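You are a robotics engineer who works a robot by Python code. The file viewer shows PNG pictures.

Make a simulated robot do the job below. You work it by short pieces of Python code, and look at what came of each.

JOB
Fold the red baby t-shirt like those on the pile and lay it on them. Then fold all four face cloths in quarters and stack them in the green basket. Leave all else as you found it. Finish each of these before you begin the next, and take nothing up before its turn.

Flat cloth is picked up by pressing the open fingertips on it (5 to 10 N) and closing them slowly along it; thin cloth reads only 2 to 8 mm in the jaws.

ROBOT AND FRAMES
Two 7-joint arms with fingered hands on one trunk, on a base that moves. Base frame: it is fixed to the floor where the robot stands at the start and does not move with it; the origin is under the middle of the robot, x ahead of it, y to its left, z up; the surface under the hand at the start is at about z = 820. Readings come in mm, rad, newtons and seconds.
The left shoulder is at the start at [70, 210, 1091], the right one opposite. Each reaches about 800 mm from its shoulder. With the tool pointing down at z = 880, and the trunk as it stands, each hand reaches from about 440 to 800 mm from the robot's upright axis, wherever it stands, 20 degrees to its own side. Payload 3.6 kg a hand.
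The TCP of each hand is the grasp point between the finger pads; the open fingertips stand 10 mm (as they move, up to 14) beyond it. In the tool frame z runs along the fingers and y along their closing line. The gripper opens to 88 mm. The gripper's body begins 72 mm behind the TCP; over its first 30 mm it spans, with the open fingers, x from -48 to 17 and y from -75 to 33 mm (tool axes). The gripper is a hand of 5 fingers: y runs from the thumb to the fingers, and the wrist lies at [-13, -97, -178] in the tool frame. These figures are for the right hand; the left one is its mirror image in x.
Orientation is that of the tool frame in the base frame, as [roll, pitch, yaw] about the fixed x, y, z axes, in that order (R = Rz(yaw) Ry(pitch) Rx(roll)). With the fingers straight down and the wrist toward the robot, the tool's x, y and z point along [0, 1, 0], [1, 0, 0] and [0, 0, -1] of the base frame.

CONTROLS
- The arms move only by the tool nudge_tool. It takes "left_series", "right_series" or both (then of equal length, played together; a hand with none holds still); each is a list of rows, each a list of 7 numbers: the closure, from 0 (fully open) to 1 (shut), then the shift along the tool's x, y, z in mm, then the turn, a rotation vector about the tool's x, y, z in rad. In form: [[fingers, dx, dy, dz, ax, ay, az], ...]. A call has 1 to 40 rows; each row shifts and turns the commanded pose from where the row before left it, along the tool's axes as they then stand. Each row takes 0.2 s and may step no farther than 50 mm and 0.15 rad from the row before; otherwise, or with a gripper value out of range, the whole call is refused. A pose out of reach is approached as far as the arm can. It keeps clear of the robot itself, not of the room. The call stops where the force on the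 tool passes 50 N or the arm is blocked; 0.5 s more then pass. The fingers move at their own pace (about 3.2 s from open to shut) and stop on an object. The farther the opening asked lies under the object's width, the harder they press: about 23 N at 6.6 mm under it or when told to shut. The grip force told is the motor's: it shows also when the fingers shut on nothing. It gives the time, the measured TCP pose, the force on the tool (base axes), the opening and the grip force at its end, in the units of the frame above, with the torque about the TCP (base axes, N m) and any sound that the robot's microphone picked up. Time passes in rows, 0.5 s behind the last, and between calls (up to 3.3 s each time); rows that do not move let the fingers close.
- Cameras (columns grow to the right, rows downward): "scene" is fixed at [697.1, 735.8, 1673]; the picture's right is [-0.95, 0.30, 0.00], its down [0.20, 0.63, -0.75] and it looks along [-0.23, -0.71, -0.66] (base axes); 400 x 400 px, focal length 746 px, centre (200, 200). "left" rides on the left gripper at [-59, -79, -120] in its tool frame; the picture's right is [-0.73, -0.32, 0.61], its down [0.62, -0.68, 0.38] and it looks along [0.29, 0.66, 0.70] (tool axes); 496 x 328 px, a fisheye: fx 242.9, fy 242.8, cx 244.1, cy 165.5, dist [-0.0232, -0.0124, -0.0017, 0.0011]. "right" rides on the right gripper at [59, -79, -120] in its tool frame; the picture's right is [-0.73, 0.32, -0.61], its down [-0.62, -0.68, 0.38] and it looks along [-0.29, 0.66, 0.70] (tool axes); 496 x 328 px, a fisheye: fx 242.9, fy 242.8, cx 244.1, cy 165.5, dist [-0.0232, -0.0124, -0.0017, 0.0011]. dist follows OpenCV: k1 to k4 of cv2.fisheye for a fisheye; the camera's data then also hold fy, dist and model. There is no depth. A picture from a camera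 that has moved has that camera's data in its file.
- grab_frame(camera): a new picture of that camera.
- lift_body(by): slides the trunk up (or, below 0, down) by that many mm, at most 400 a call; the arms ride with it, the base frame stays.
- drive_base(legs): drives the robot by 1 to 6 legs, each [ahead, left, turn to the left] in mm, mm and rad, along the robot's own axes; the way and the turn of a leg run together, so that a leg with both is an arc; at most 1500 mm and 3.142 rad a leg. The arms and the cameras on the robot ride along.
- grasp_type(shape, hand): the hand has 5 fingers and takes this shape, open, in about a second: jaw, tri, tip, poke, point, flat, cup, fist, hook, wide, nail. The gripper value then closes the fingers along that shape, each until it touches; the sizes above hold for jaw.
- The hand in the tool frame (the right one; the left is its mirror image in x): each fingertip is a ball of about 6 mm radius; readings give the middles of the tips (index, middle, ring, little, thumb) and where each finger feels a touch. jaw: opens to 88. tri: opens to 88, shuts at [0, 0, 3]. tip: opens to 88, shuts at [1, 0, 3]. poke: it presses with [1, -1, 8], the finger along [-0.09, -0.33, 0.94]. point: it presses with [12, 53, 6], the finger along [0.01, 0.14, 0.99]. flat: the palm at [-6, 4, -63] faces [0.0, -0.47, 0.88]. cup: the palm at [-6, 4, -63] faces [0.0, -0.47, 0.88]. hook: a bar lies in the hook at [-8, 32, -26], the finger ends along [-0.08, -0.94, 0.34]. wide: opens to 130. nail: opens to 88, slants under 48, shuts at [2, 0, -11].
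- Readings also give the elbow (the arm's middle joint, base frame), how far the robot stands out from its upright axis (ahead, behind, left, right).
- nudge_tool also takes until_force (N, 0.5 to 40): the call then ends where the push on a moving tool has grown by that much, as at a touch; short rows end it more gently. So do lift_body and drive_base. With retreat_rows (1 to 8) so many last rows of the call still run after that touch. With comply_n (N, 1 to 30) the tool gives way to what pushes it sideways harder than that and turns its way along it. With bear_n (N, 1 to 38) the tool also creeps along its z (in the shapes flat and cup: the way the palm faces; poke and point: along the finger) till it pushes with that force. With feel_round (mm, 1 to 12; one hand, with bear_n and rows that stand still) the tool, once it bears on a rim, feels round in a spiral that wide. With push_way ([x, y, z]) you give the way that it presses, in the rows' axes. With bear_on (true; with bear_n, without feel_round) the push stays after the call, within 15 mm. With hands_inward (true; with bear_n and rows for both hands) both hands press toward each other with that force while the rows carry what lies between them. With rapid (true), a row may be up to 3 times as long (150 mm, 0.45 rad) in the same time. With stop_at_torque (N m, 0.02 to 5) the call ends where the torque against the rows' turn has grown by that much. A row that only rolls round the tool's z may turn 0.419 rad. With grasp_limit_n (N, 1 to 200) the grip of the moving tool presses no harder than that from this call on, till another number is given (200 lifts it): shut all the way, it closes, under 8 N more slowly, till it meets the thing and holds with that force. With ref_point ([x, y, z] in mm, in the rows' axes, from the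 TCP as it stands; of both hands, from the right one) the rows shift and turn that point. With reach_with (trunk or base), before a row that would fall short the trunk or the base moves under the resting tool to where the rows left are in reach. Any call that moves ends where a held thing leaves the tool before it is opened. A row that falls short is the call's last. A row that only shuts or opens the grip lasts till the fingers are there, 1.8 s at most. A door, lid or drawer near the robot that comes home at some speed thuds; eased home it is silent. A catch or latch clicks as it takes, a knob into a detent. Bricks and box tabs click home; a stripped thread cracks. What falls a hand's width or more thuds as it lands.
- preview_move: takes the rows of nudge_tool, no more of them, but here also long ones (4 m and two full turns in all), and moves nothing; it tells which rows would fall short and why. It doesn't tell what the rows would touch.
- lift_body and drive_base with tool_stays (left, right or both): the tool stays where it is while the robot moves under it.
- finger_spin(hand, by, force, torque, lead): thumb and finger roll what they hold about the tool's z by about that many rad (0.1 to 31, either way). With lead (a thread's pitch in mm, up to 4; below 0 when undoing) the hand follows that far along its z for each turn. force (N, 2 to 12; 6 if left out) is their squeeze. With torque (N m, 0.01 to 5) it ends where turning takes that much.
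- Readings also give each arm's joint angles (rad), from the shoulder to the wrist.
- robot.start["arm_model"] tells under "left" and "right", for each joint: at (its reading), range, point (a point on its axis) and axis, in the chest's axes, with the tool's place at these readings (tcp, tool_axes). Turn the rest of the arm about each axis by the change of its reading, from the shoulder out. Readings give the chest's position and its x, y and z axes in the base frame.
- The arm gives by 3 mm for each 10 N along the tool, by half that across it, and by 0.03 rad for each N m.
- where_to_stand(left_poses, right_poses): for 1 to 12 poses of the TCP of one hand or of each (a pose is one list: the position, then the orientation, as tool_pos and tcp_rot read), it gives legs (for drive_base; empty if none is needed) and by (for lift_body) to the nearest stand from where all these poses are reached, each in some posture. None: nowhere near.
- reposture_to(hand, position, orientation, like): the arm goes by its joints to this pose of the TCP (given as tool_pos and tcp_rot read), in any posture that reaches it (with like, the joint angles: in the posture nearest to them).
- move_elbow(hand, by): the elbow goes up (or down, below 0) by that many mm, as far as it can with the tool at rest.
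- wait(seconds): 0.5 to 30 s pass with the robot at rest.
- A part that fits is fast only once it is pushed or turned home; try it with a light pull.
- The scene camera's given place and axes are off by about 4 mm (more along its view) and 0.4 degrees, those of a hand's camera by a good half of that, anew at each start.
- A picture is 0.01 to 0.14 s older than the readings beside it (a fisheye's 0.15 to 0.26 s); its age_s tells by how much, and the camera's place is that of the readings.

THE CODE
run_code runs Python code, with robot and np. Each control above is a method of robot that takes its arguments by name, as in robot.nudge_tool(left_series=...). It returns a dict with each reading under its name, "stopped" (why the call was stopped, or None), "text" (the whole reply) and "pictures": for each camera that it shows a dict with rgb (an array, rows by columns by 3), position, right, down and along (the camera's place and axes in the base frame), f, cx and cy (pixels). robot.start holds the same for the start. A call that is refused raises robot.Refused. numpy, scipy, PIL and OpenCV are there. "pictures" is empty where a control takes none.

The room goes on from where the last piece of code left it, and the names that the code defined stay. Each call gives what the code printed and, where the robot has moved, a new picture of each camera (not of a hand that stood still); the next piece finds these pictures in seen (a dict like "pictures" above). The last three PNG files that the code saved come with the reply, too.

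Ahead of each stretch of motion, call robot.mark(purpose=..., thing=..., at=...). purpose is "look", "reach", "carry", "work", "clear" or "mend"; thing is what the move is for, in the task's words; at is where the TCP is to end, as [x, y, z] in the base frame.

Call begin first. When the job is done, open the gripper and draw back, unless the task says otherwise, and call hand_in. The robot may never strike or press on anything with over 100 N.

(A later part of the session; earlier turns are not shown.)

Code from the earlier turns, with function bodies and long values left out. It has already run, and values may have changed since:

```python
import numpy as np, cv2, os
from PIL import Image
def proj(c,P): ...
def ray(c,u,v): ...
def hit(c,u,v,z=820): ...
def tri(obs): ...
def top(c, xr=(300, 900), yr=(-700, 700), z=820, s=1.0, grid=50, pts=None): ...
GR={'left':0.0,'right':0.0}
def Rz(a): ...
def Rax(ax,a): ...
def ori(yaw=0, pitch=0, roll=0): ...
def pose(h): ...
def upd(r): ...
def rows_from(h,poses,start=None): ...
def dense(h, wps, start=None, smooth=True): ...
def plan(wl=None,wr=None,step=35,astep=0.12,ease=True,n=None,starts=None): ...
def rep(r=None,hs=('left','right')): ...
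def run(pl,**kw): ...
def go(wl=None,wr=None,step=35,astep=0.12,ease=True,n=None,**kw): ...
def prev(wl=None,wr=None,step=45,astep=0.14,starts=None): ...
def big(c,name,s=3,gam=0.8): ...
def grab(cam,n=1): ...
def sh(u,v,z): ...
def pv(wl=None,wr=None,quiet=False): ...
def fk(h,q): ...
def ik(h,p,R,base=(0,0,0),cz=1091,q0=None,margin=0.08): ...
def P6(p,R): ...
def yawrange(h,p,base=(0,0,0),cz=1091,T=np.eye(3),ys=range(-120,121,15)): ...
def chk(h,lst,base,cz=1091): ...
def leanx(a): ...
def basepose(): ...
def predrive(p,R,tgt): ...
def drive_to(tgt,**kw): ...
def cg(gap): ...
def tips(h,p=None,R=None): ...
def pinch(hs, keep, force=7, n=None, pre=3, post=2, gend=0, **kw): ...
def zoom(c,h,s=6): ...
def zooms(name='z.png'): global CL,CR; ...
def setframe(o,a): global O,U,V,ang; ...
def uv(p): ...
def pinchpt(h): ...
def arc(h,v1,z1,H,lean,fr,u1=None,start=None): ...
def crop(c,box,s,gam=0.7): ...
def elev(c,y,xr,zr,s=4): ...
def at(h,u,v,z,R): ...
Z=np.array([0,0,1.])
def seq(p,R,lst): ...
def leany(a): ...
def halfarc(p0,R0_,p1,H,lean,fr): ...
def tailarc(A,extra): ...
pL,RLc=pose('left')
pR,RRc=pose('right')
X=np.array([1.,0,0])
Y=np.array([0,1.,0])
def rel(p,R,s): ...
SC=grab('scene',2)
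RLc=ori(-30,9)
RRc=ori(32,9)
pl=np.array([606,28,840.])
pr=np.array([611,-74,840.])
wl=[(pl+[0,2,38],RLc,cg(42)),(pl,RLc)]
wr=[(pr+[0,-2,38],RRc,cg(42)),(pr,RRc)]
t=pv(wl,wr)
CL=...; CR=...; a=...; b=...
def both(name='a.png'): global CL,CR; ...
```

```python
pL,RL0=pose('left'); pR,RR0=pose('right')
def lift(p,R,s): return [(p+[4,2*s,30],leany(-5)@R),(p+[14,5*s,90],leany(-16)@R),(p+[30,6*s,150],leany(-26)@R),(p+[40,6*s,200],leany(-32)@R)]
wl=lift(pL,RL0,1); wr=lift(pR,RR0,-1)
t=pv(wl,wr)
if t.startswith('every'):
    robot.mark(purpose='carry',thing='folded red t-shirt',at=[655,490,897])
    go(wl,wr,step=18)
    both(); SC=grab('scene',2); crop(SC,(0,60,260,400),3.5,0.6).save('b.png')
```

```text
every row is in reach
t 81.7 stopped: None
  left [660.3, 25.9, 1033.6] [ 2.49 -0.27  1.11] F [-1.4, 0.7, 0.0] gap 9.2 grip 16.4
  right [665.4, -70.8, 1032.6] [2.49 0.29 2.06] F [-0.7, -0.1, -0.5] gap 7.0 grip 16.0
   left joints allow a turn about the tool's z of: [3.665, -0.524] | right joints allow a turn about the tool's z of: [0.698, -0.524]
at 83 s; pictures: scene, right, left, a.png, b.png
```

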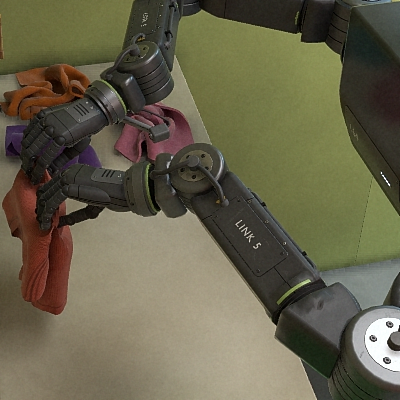

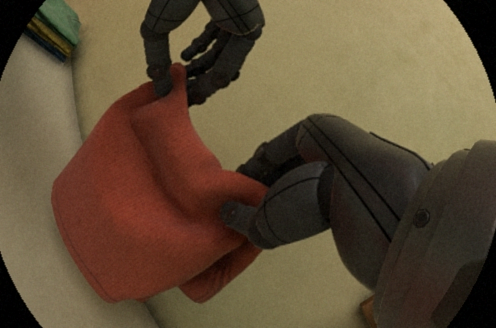

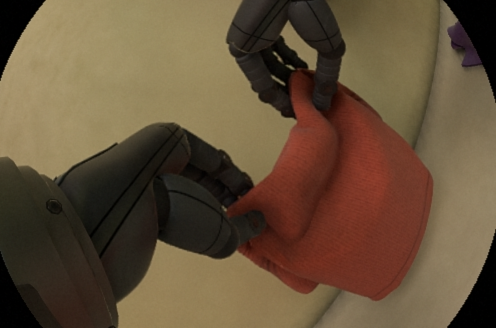

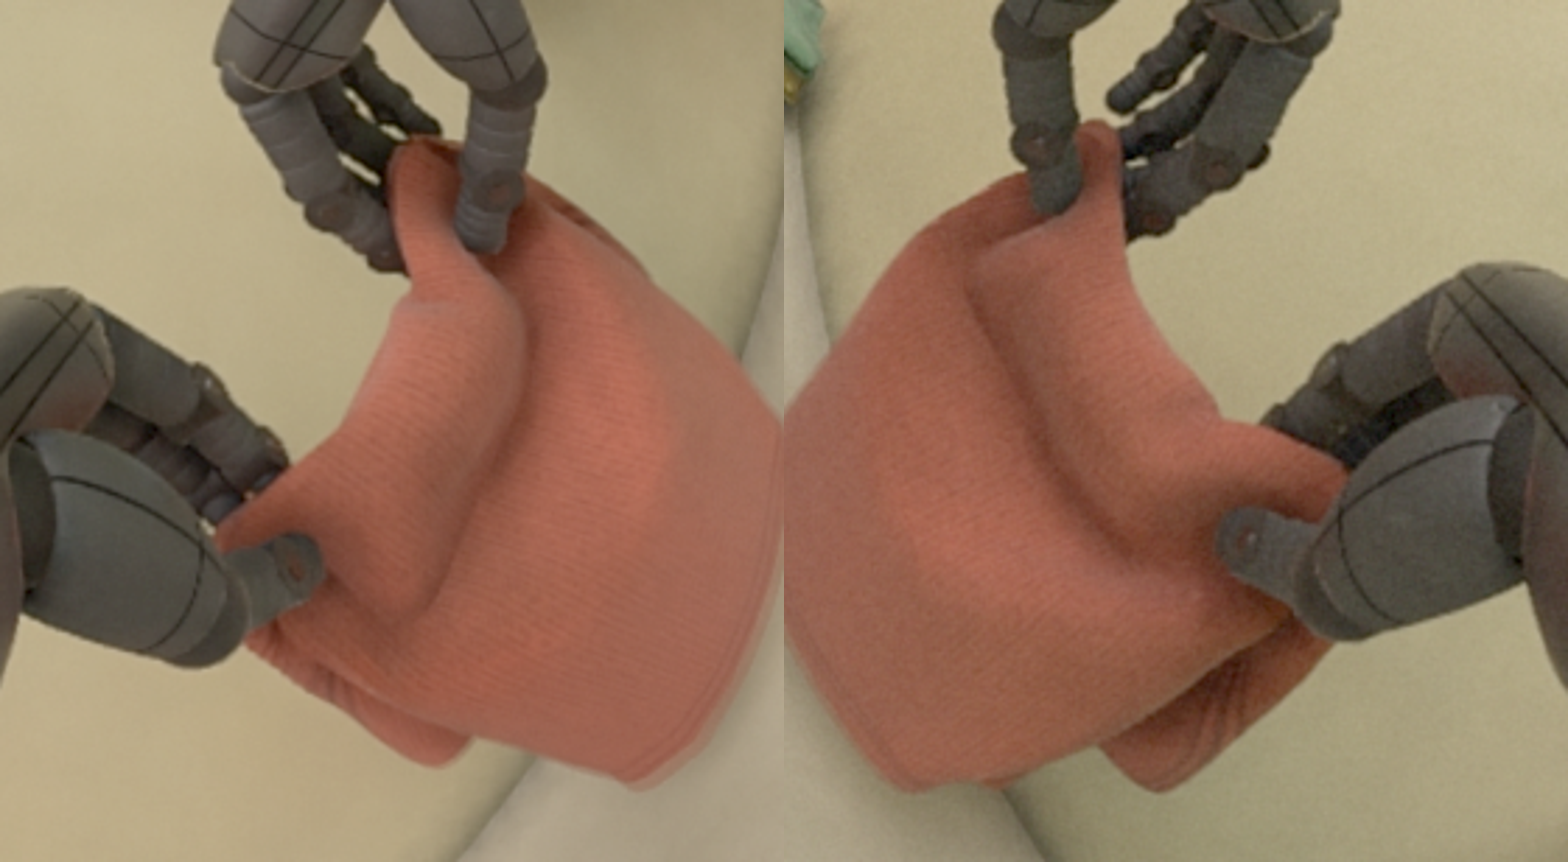

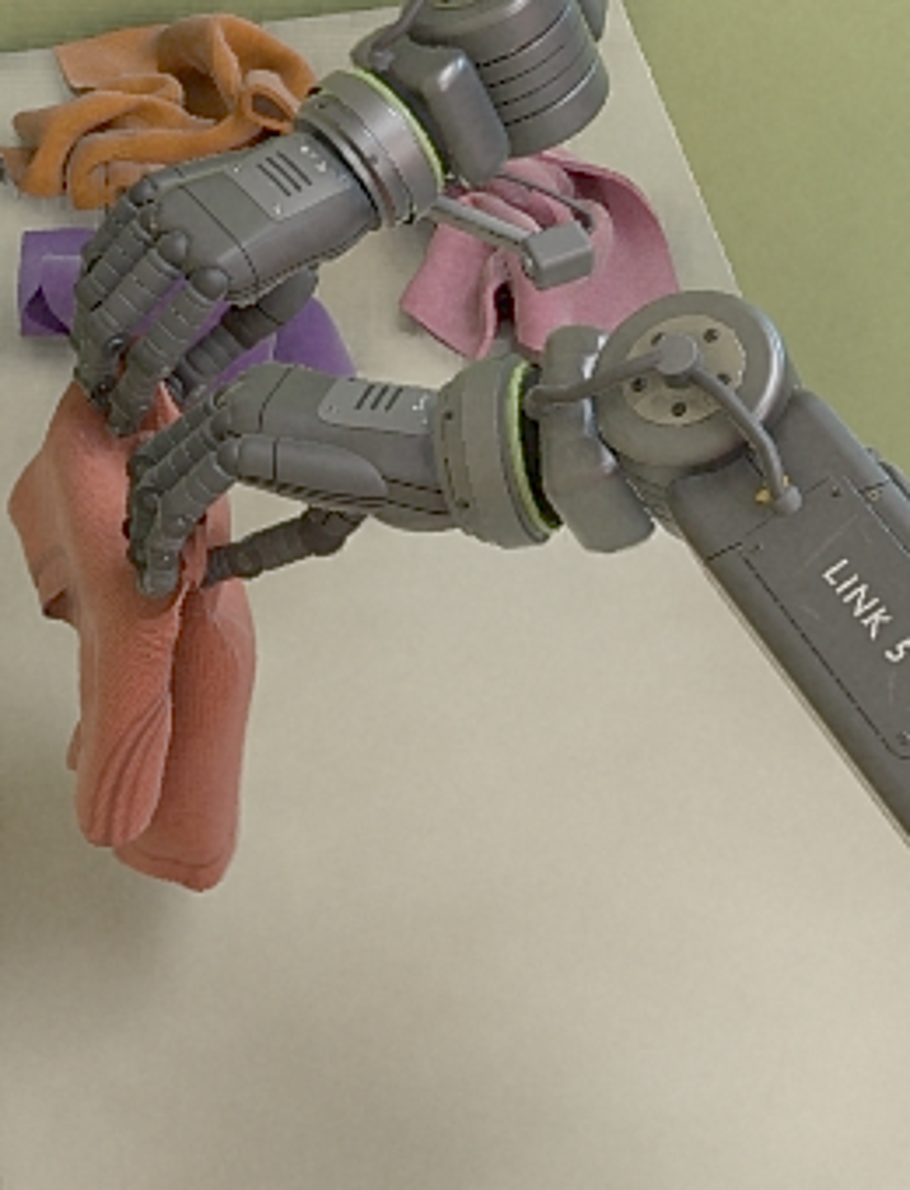

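```python
big(CL,'a.png',3,0.6); big(CR,'b.png',3,0.6)
print('hem left',*[np.round(x) for x in tri([(CL,378,300),(CR,53,190),(SC,58,313)])])
print('hem right',*[np.round(x) for x in tri([(CL,433,180),(CR,112,302)])])
print('shoulder left',*[np.round(x) for x in tri([(CL,308,292),(SC,30,301)])])
print('shoulder right',*[np.round(x) for x in tri([(CR,201,302),(SC,3,205)])])
```

```text
hem left [682.  40. 865.] [6. 6. 2.]
hem right [681. -93. 873.] [2. 2.]
shoulder left [714.  67. 934.] [2. 2.]
shoulder right [ 727. -132.  939.] [3. 3.]
at 83 s; pictures: a.png, b.png
```

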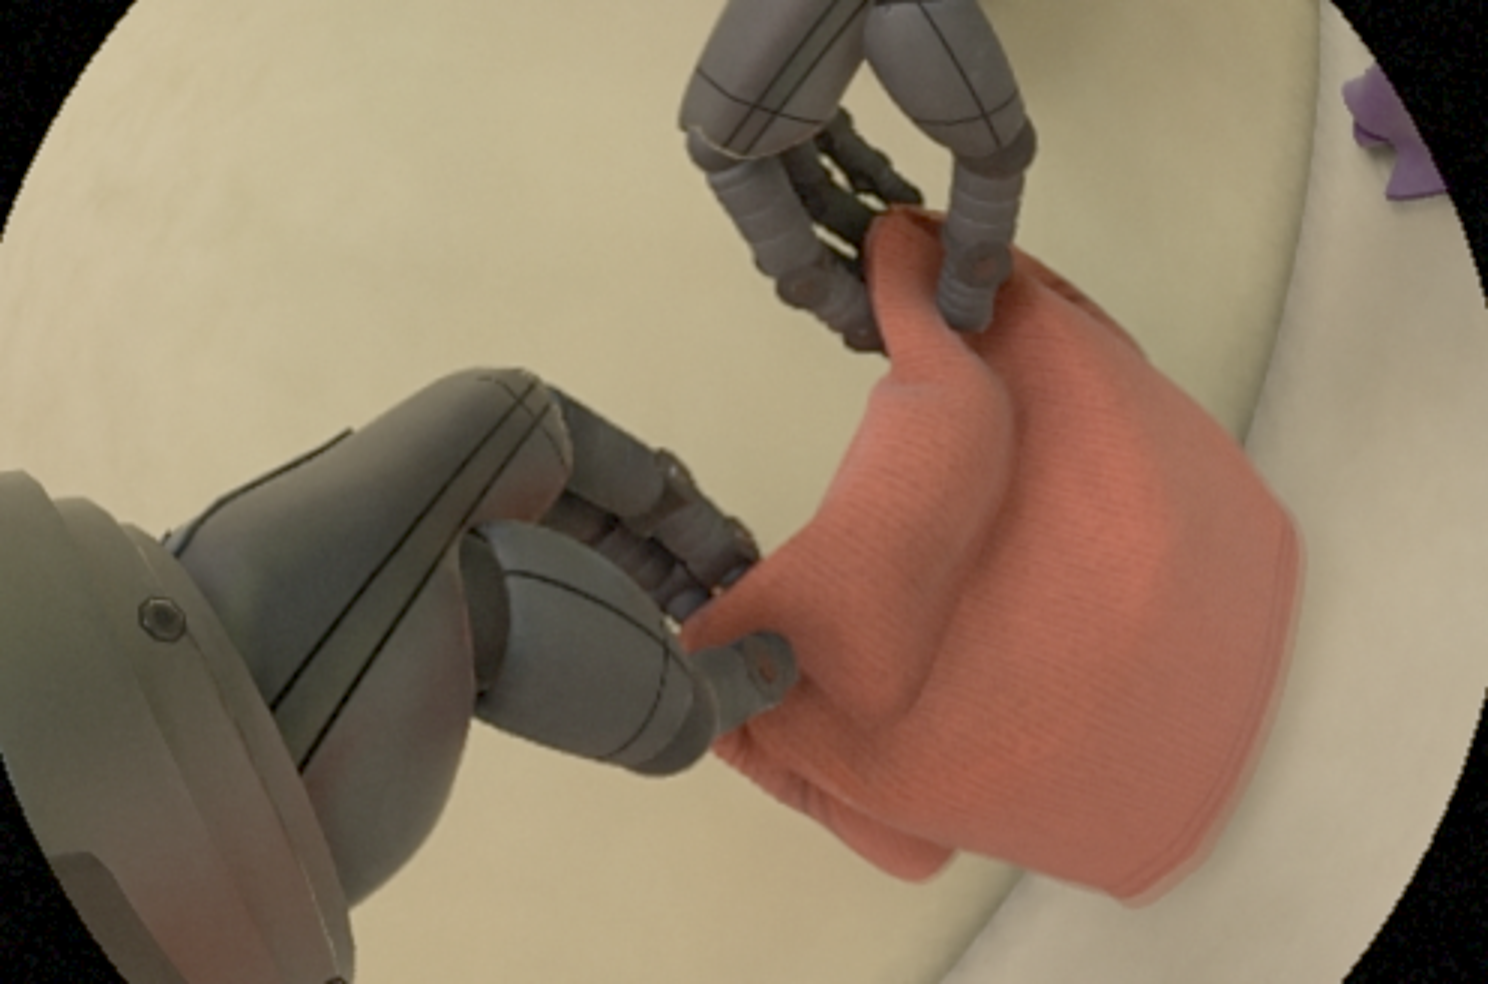

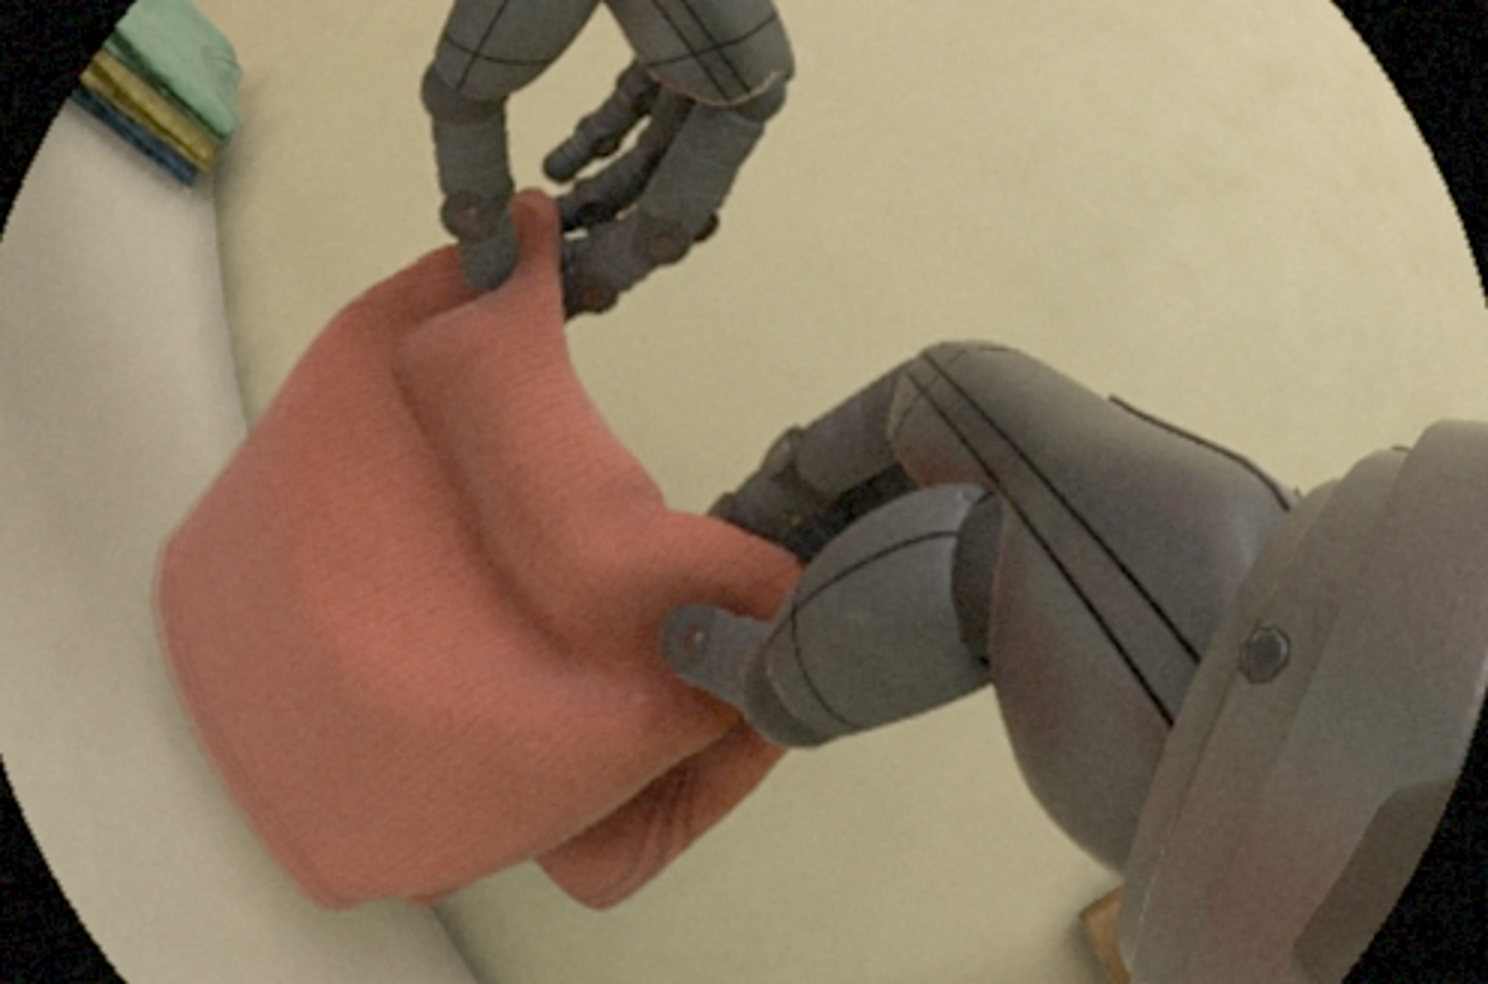

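```python
pL1,_=pose('left'); pR1,_=pose('right')
def lay(p,R): return [(p+[-6,0,-42],leany(-28)@R),(p+[-40,0,-88],leany(-20)@R),(p+[-88,0,-142],leany(-10)@R),(p+[-122,0,-180],leany(-3)@R),(p+[-130,0,-190],R)]
wl=lay(pL1,RL0); wr=lay(pR1,RR0)
t=pv(wl,wr)
if t.startswith('every'):
    robot.mark(purpose='mend',thing='folded red t-shirt',at=[float(v) for v in wl[-1][0]])
    go(wl,wr,step=20)
    both(); SC=grab('scene',2); crop(SC,(0,160,260,400),4.5,0.6).save('b.png')
```

```text
every row is in reach
t 86.8 stopped: None
  left [531.1, 25.3, 843.2] [ 2.98 -0.    1.05] F [0.9, -1.0, 1.6] gap 6.8 grip 15.7
  right [534.7, -71.4, 844.0] [2.98 0.   2.13] F [0.2, 0.3, 0.7] gap 6.6 grip 15.7
   left joints allow a turn about the tool's z of: [3.665, -0.349] | right joints allow a turn about the tool's z of: [2.443, -0.524]
at 87 s; pictures: scene, right, left, a.png, b.png
```

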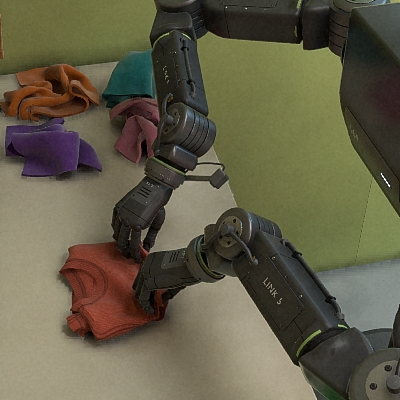

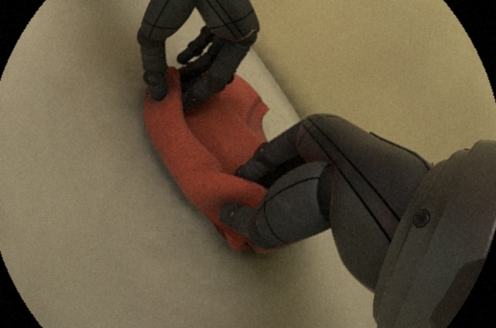

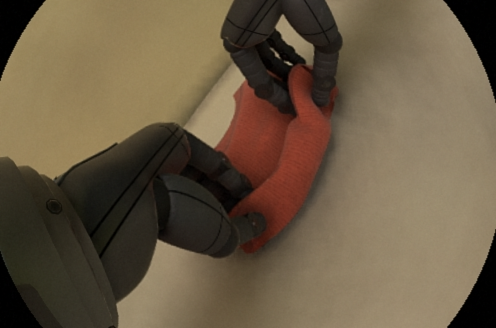

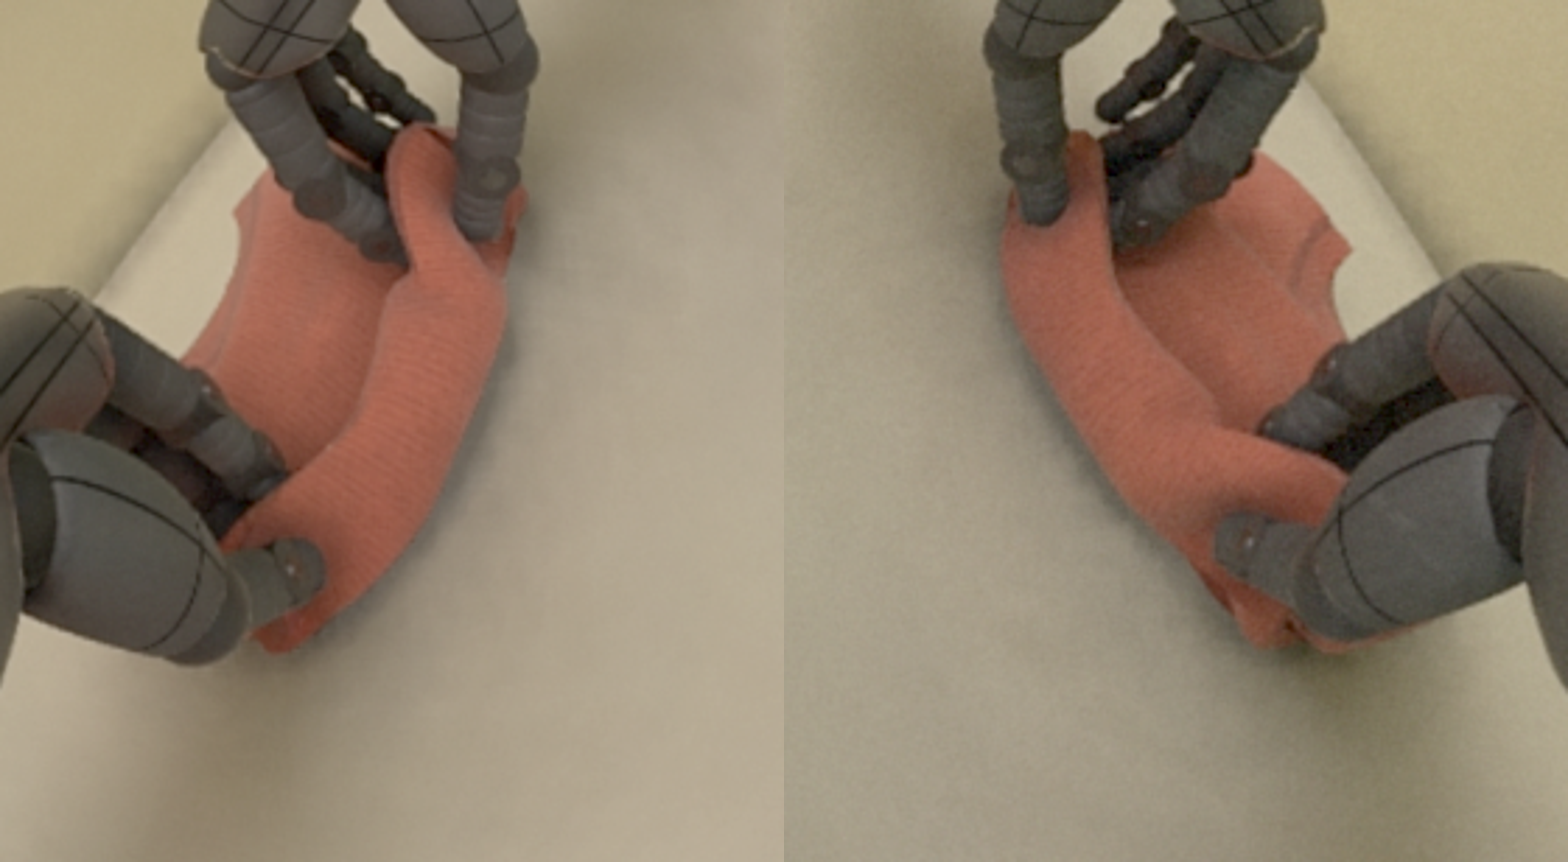

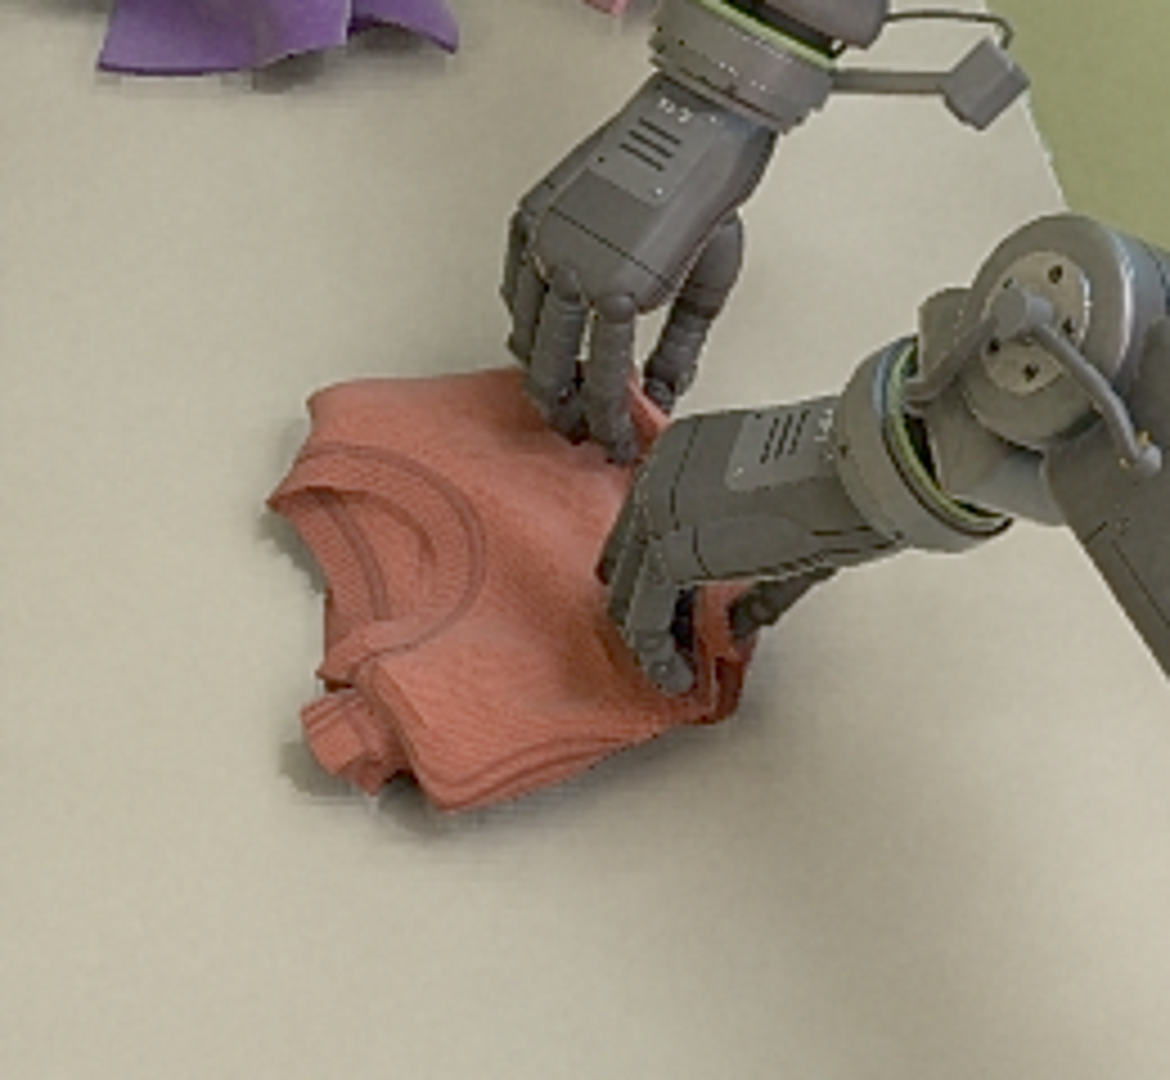

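```python
pL,RLc=pose('left'); pR,RRc=pose('right')
def rel(p,R,s):
    y=R[:,1].copy(); y[2]=0
    L=[(-2*y,cg(14)),(-5*y,cg(20)),(-8*y+2*Z,cg(26)),(-11*y+5*Z,cg(32)),(-12*y+14*Z,cg(34)),(-12*y+34*Z+s*6*Y,cg(34)),(-8*y+60*Z+s*22*Y,cg(34)),(0*y+78*Z+s*42*Y,cg(34))]
    return [(p+d,R,g) for d,g in L]
run({'left':rel(pL,RLc,1),'right':rel(pR,RRc,-1)})
both(); SC=grab('scene',2); crop(SC,(0,160,260,400),4.5,0.6).save('b.png')
a=top(CL,xr=(470,770),yr=(-150,110),z=840,s=2.6); b=top(CR,xr=(470,770),yr=(-150,110),z=840,s=2.6)
Image.fromarray(np.hstack([np.array(a),np.array(b)])).save('c.png')
```

```text
t 89.3 stopped: None
  left [531.0, 67.6, 921.2] [ 2.98 -0.    1.05] F [-0.3, -0.6, 0.8] gap 32.8 grip 0.1
  right [534.4, -113.1, 921.0] [ 2.98 -0.    2.13] F [-0.5, 0.0, -0.9] gap 31.8 grip 0.1
   left joints allow a turn about the tool's z of: [3.316, -2.443] | right joints allow a turn about the tool's z of: [2.618, -2.618]
at 89 s; pictures: scene, right, left, a.png, b.png, c.png
```

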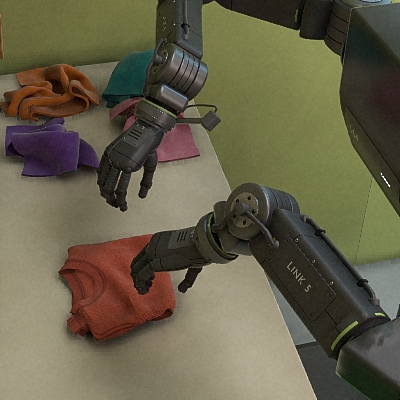

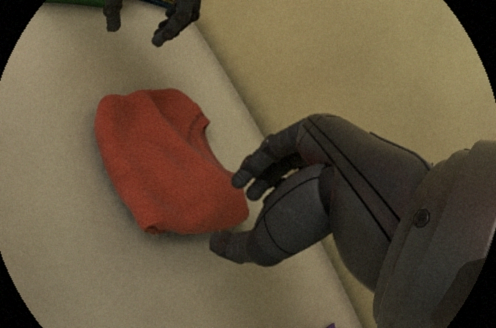

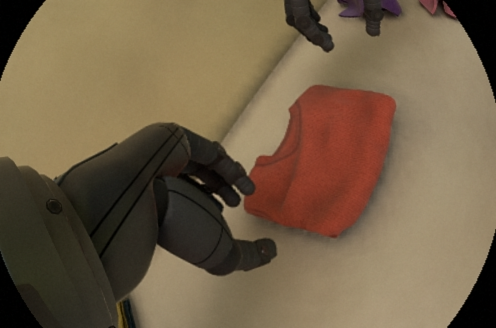

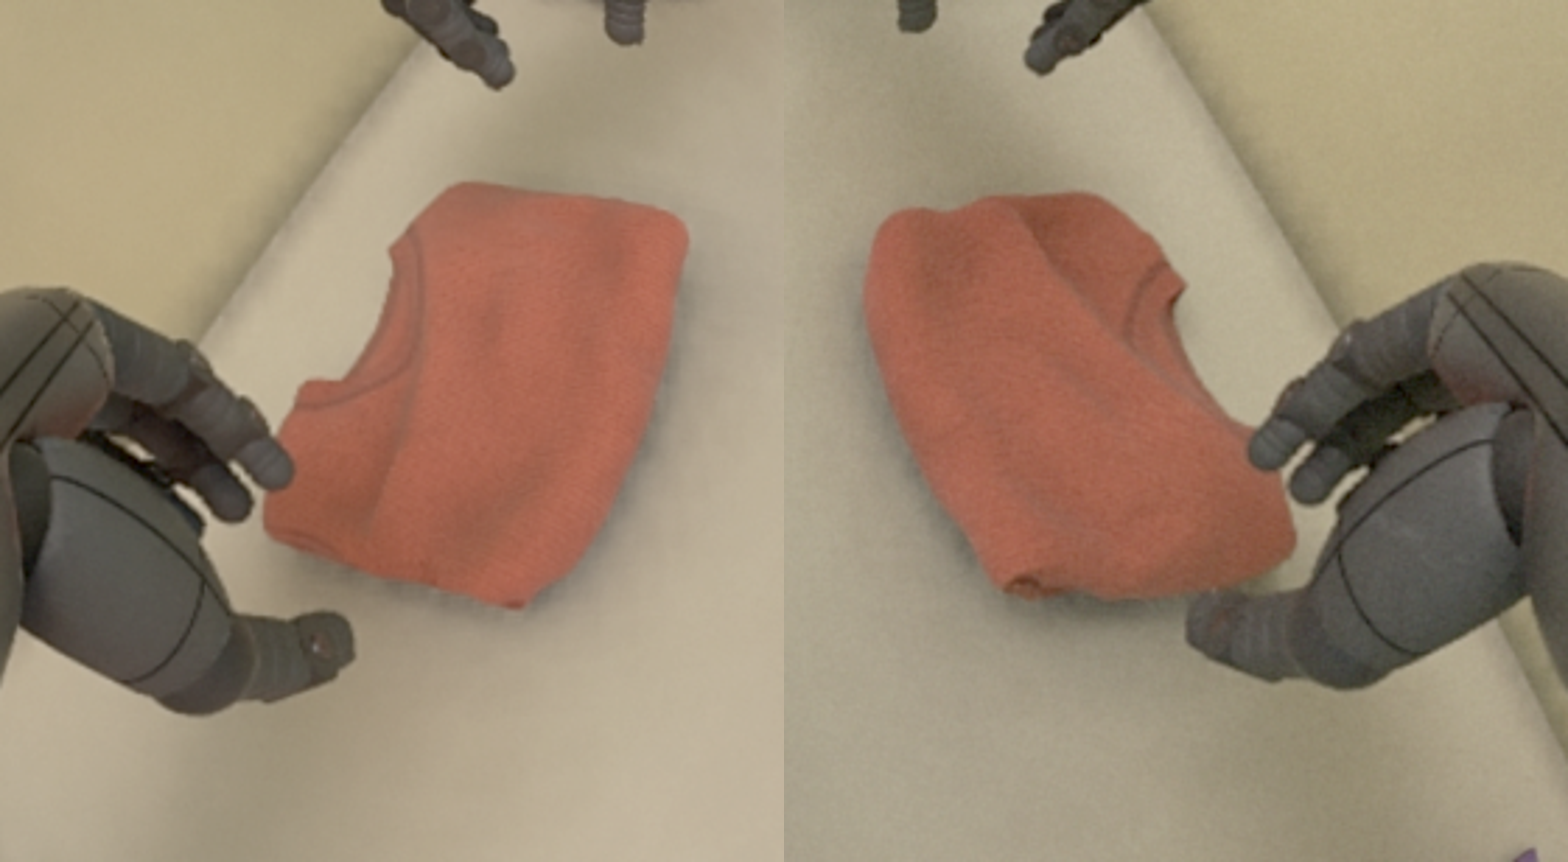

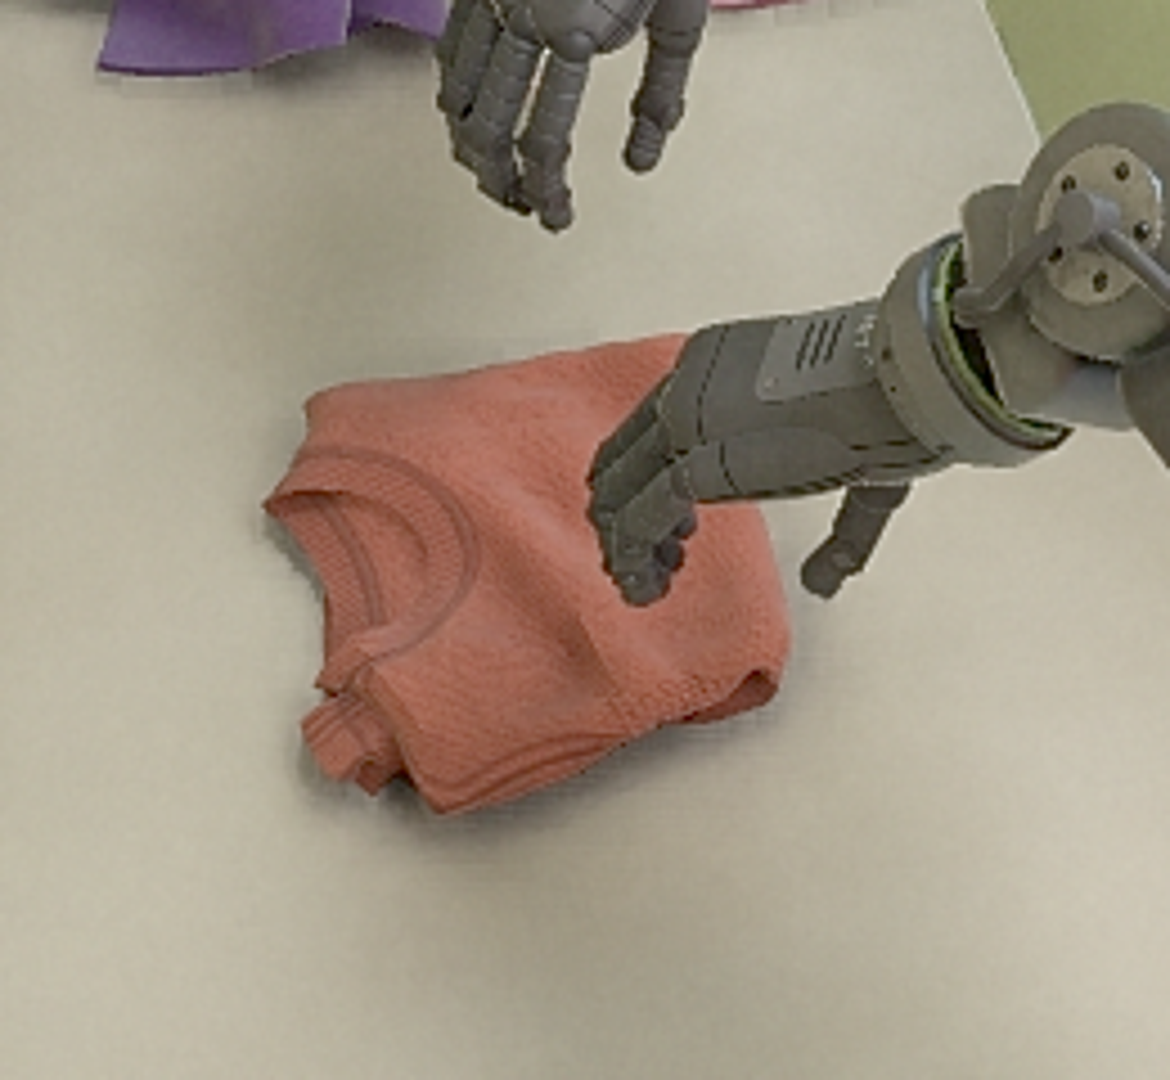

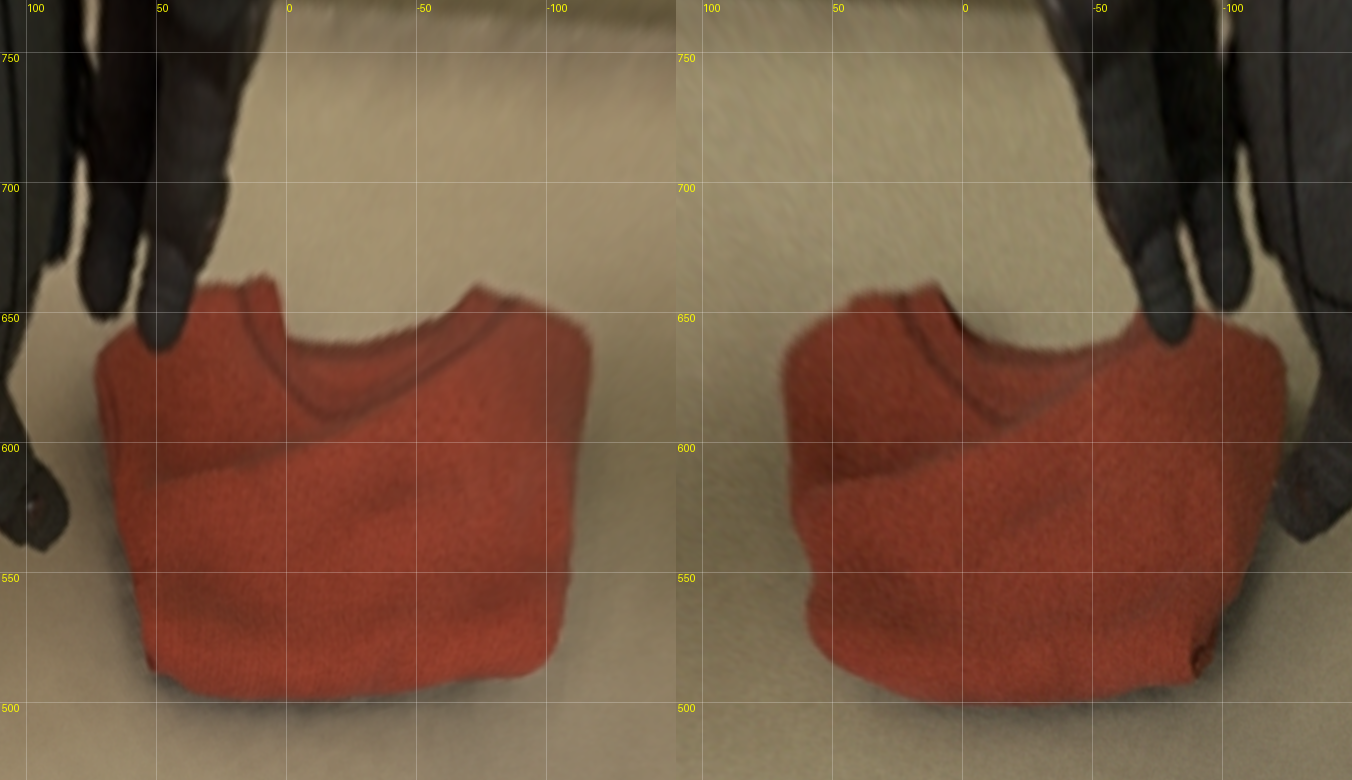

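```python
RLs=ori(-22); RRs=ori(22)
pl=np.array([590,30,846.]); pr=np.array([590,-78,846.])
wl=[(pl+[-10,8,35],RLs),(pl,RLs)]; wr=[(pr+[-10,-8,35],RRs),(pr,RRs)]
t=pv(wl+[(pl+[80,0,-8],RLs)],wr+[(pr+[80,0,-8],RRs)])
if t.startswith('every'):
    robot.mark(purpose='mend',thing='folded red t-shirt, slide it back',at=[670,30,840])
    go(wl,wr,step=24)
    ser={}
    for h,R in (('left',RLs),('right',RRs)):
        d=R.T@np.array([80,-2,0.])
        ser[h+'_series']=[[GR[h],0,0,0,0,0,0]]*4+[[GR[h]]+[float(v) for v in d*w]+[0,0,0] for w in (.06,.12,.16,.16,.16,.16,.12,.06)]
    r=upd(robot.nudge_tool(**ser,bear_n=2)); rep(r)
    pL=pose('left')[0]; pR=pose('right')[0]
    go([(pL+[0,0,20],RLs),([700,52,890],ori(-12),cg(26))],[(pR+[0,0,20],RRs),([700,-100,890],ori(12),cg(26))],step=22)
    both(); SC=grab('scene',2); crop(SC,(0,160,260,400),4.5,0.6).save('b.png')
    pts=np.r_[tips('left'),tips('right')]
    a=top(CL,xr=(540,810),yr=(-150,110),z=842,s=2.6,pts=pts); b=top(CR,xr=(540,810),yr=(-150,110),z=842,s=2.6,pts=pts)
    Image.fromarray(np.hstack([np.array(a),np.array(b)])).save('c.png')
```

```text
every row is in reach
t 91.0 stopped: None
  left [589.8, 29.7, 846.0] [ 3.14 -0.    1.19] F [-0.2, 0.3, 1.1] gap 32.8 grip 0.1
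  right [590.1, -78.4, 846.2] [-3.14  0.01  1.96] F [-0.6, -0.5, 1.0] gap 32.0 grip 0.0
   left joints allow a turn about the tool's z of: [2.094, -1.396] | right joints allow a turn about the tool's z of: [1.396, -1.92]
t 94.0 stopped: None
  left [670.3, 27.8, 841.3] [ 3.14 -0.    1.19] F [-1.2, -0.1, 1.3] gap 33.0 grip 0.0
  right [669.5, -80.5, 841.9] [3.14 0.01 1.96] F [-1.8, -0.4, 0.8] gap 33.7 grip 0.1
   left joints allow a turn about the tool's z of: [1.571, -1.396] | right joints allow a turn about the tool's z of: [1.396, -1.396]
t 95.8 stopped: None
  left [699.8, 52.5, 890.1] [3.14 0.   1.36] F [0.0, -0.1, -0.4] gap 24.7 grip 0.0
  right [700.4, -100.3, 889.5] [-3.14 -0.    1.78] F [-0.2, -0.4, -0.5] gap 27.0 grip 0.2
   left joints allow a turn about the tool's z of: [1.396, -1.396] | right joints allow a turn about the tool's z of: [1.396, -1.222]
at 96 s; pictures: scene, right, left, a.png, b.png, c.png
```

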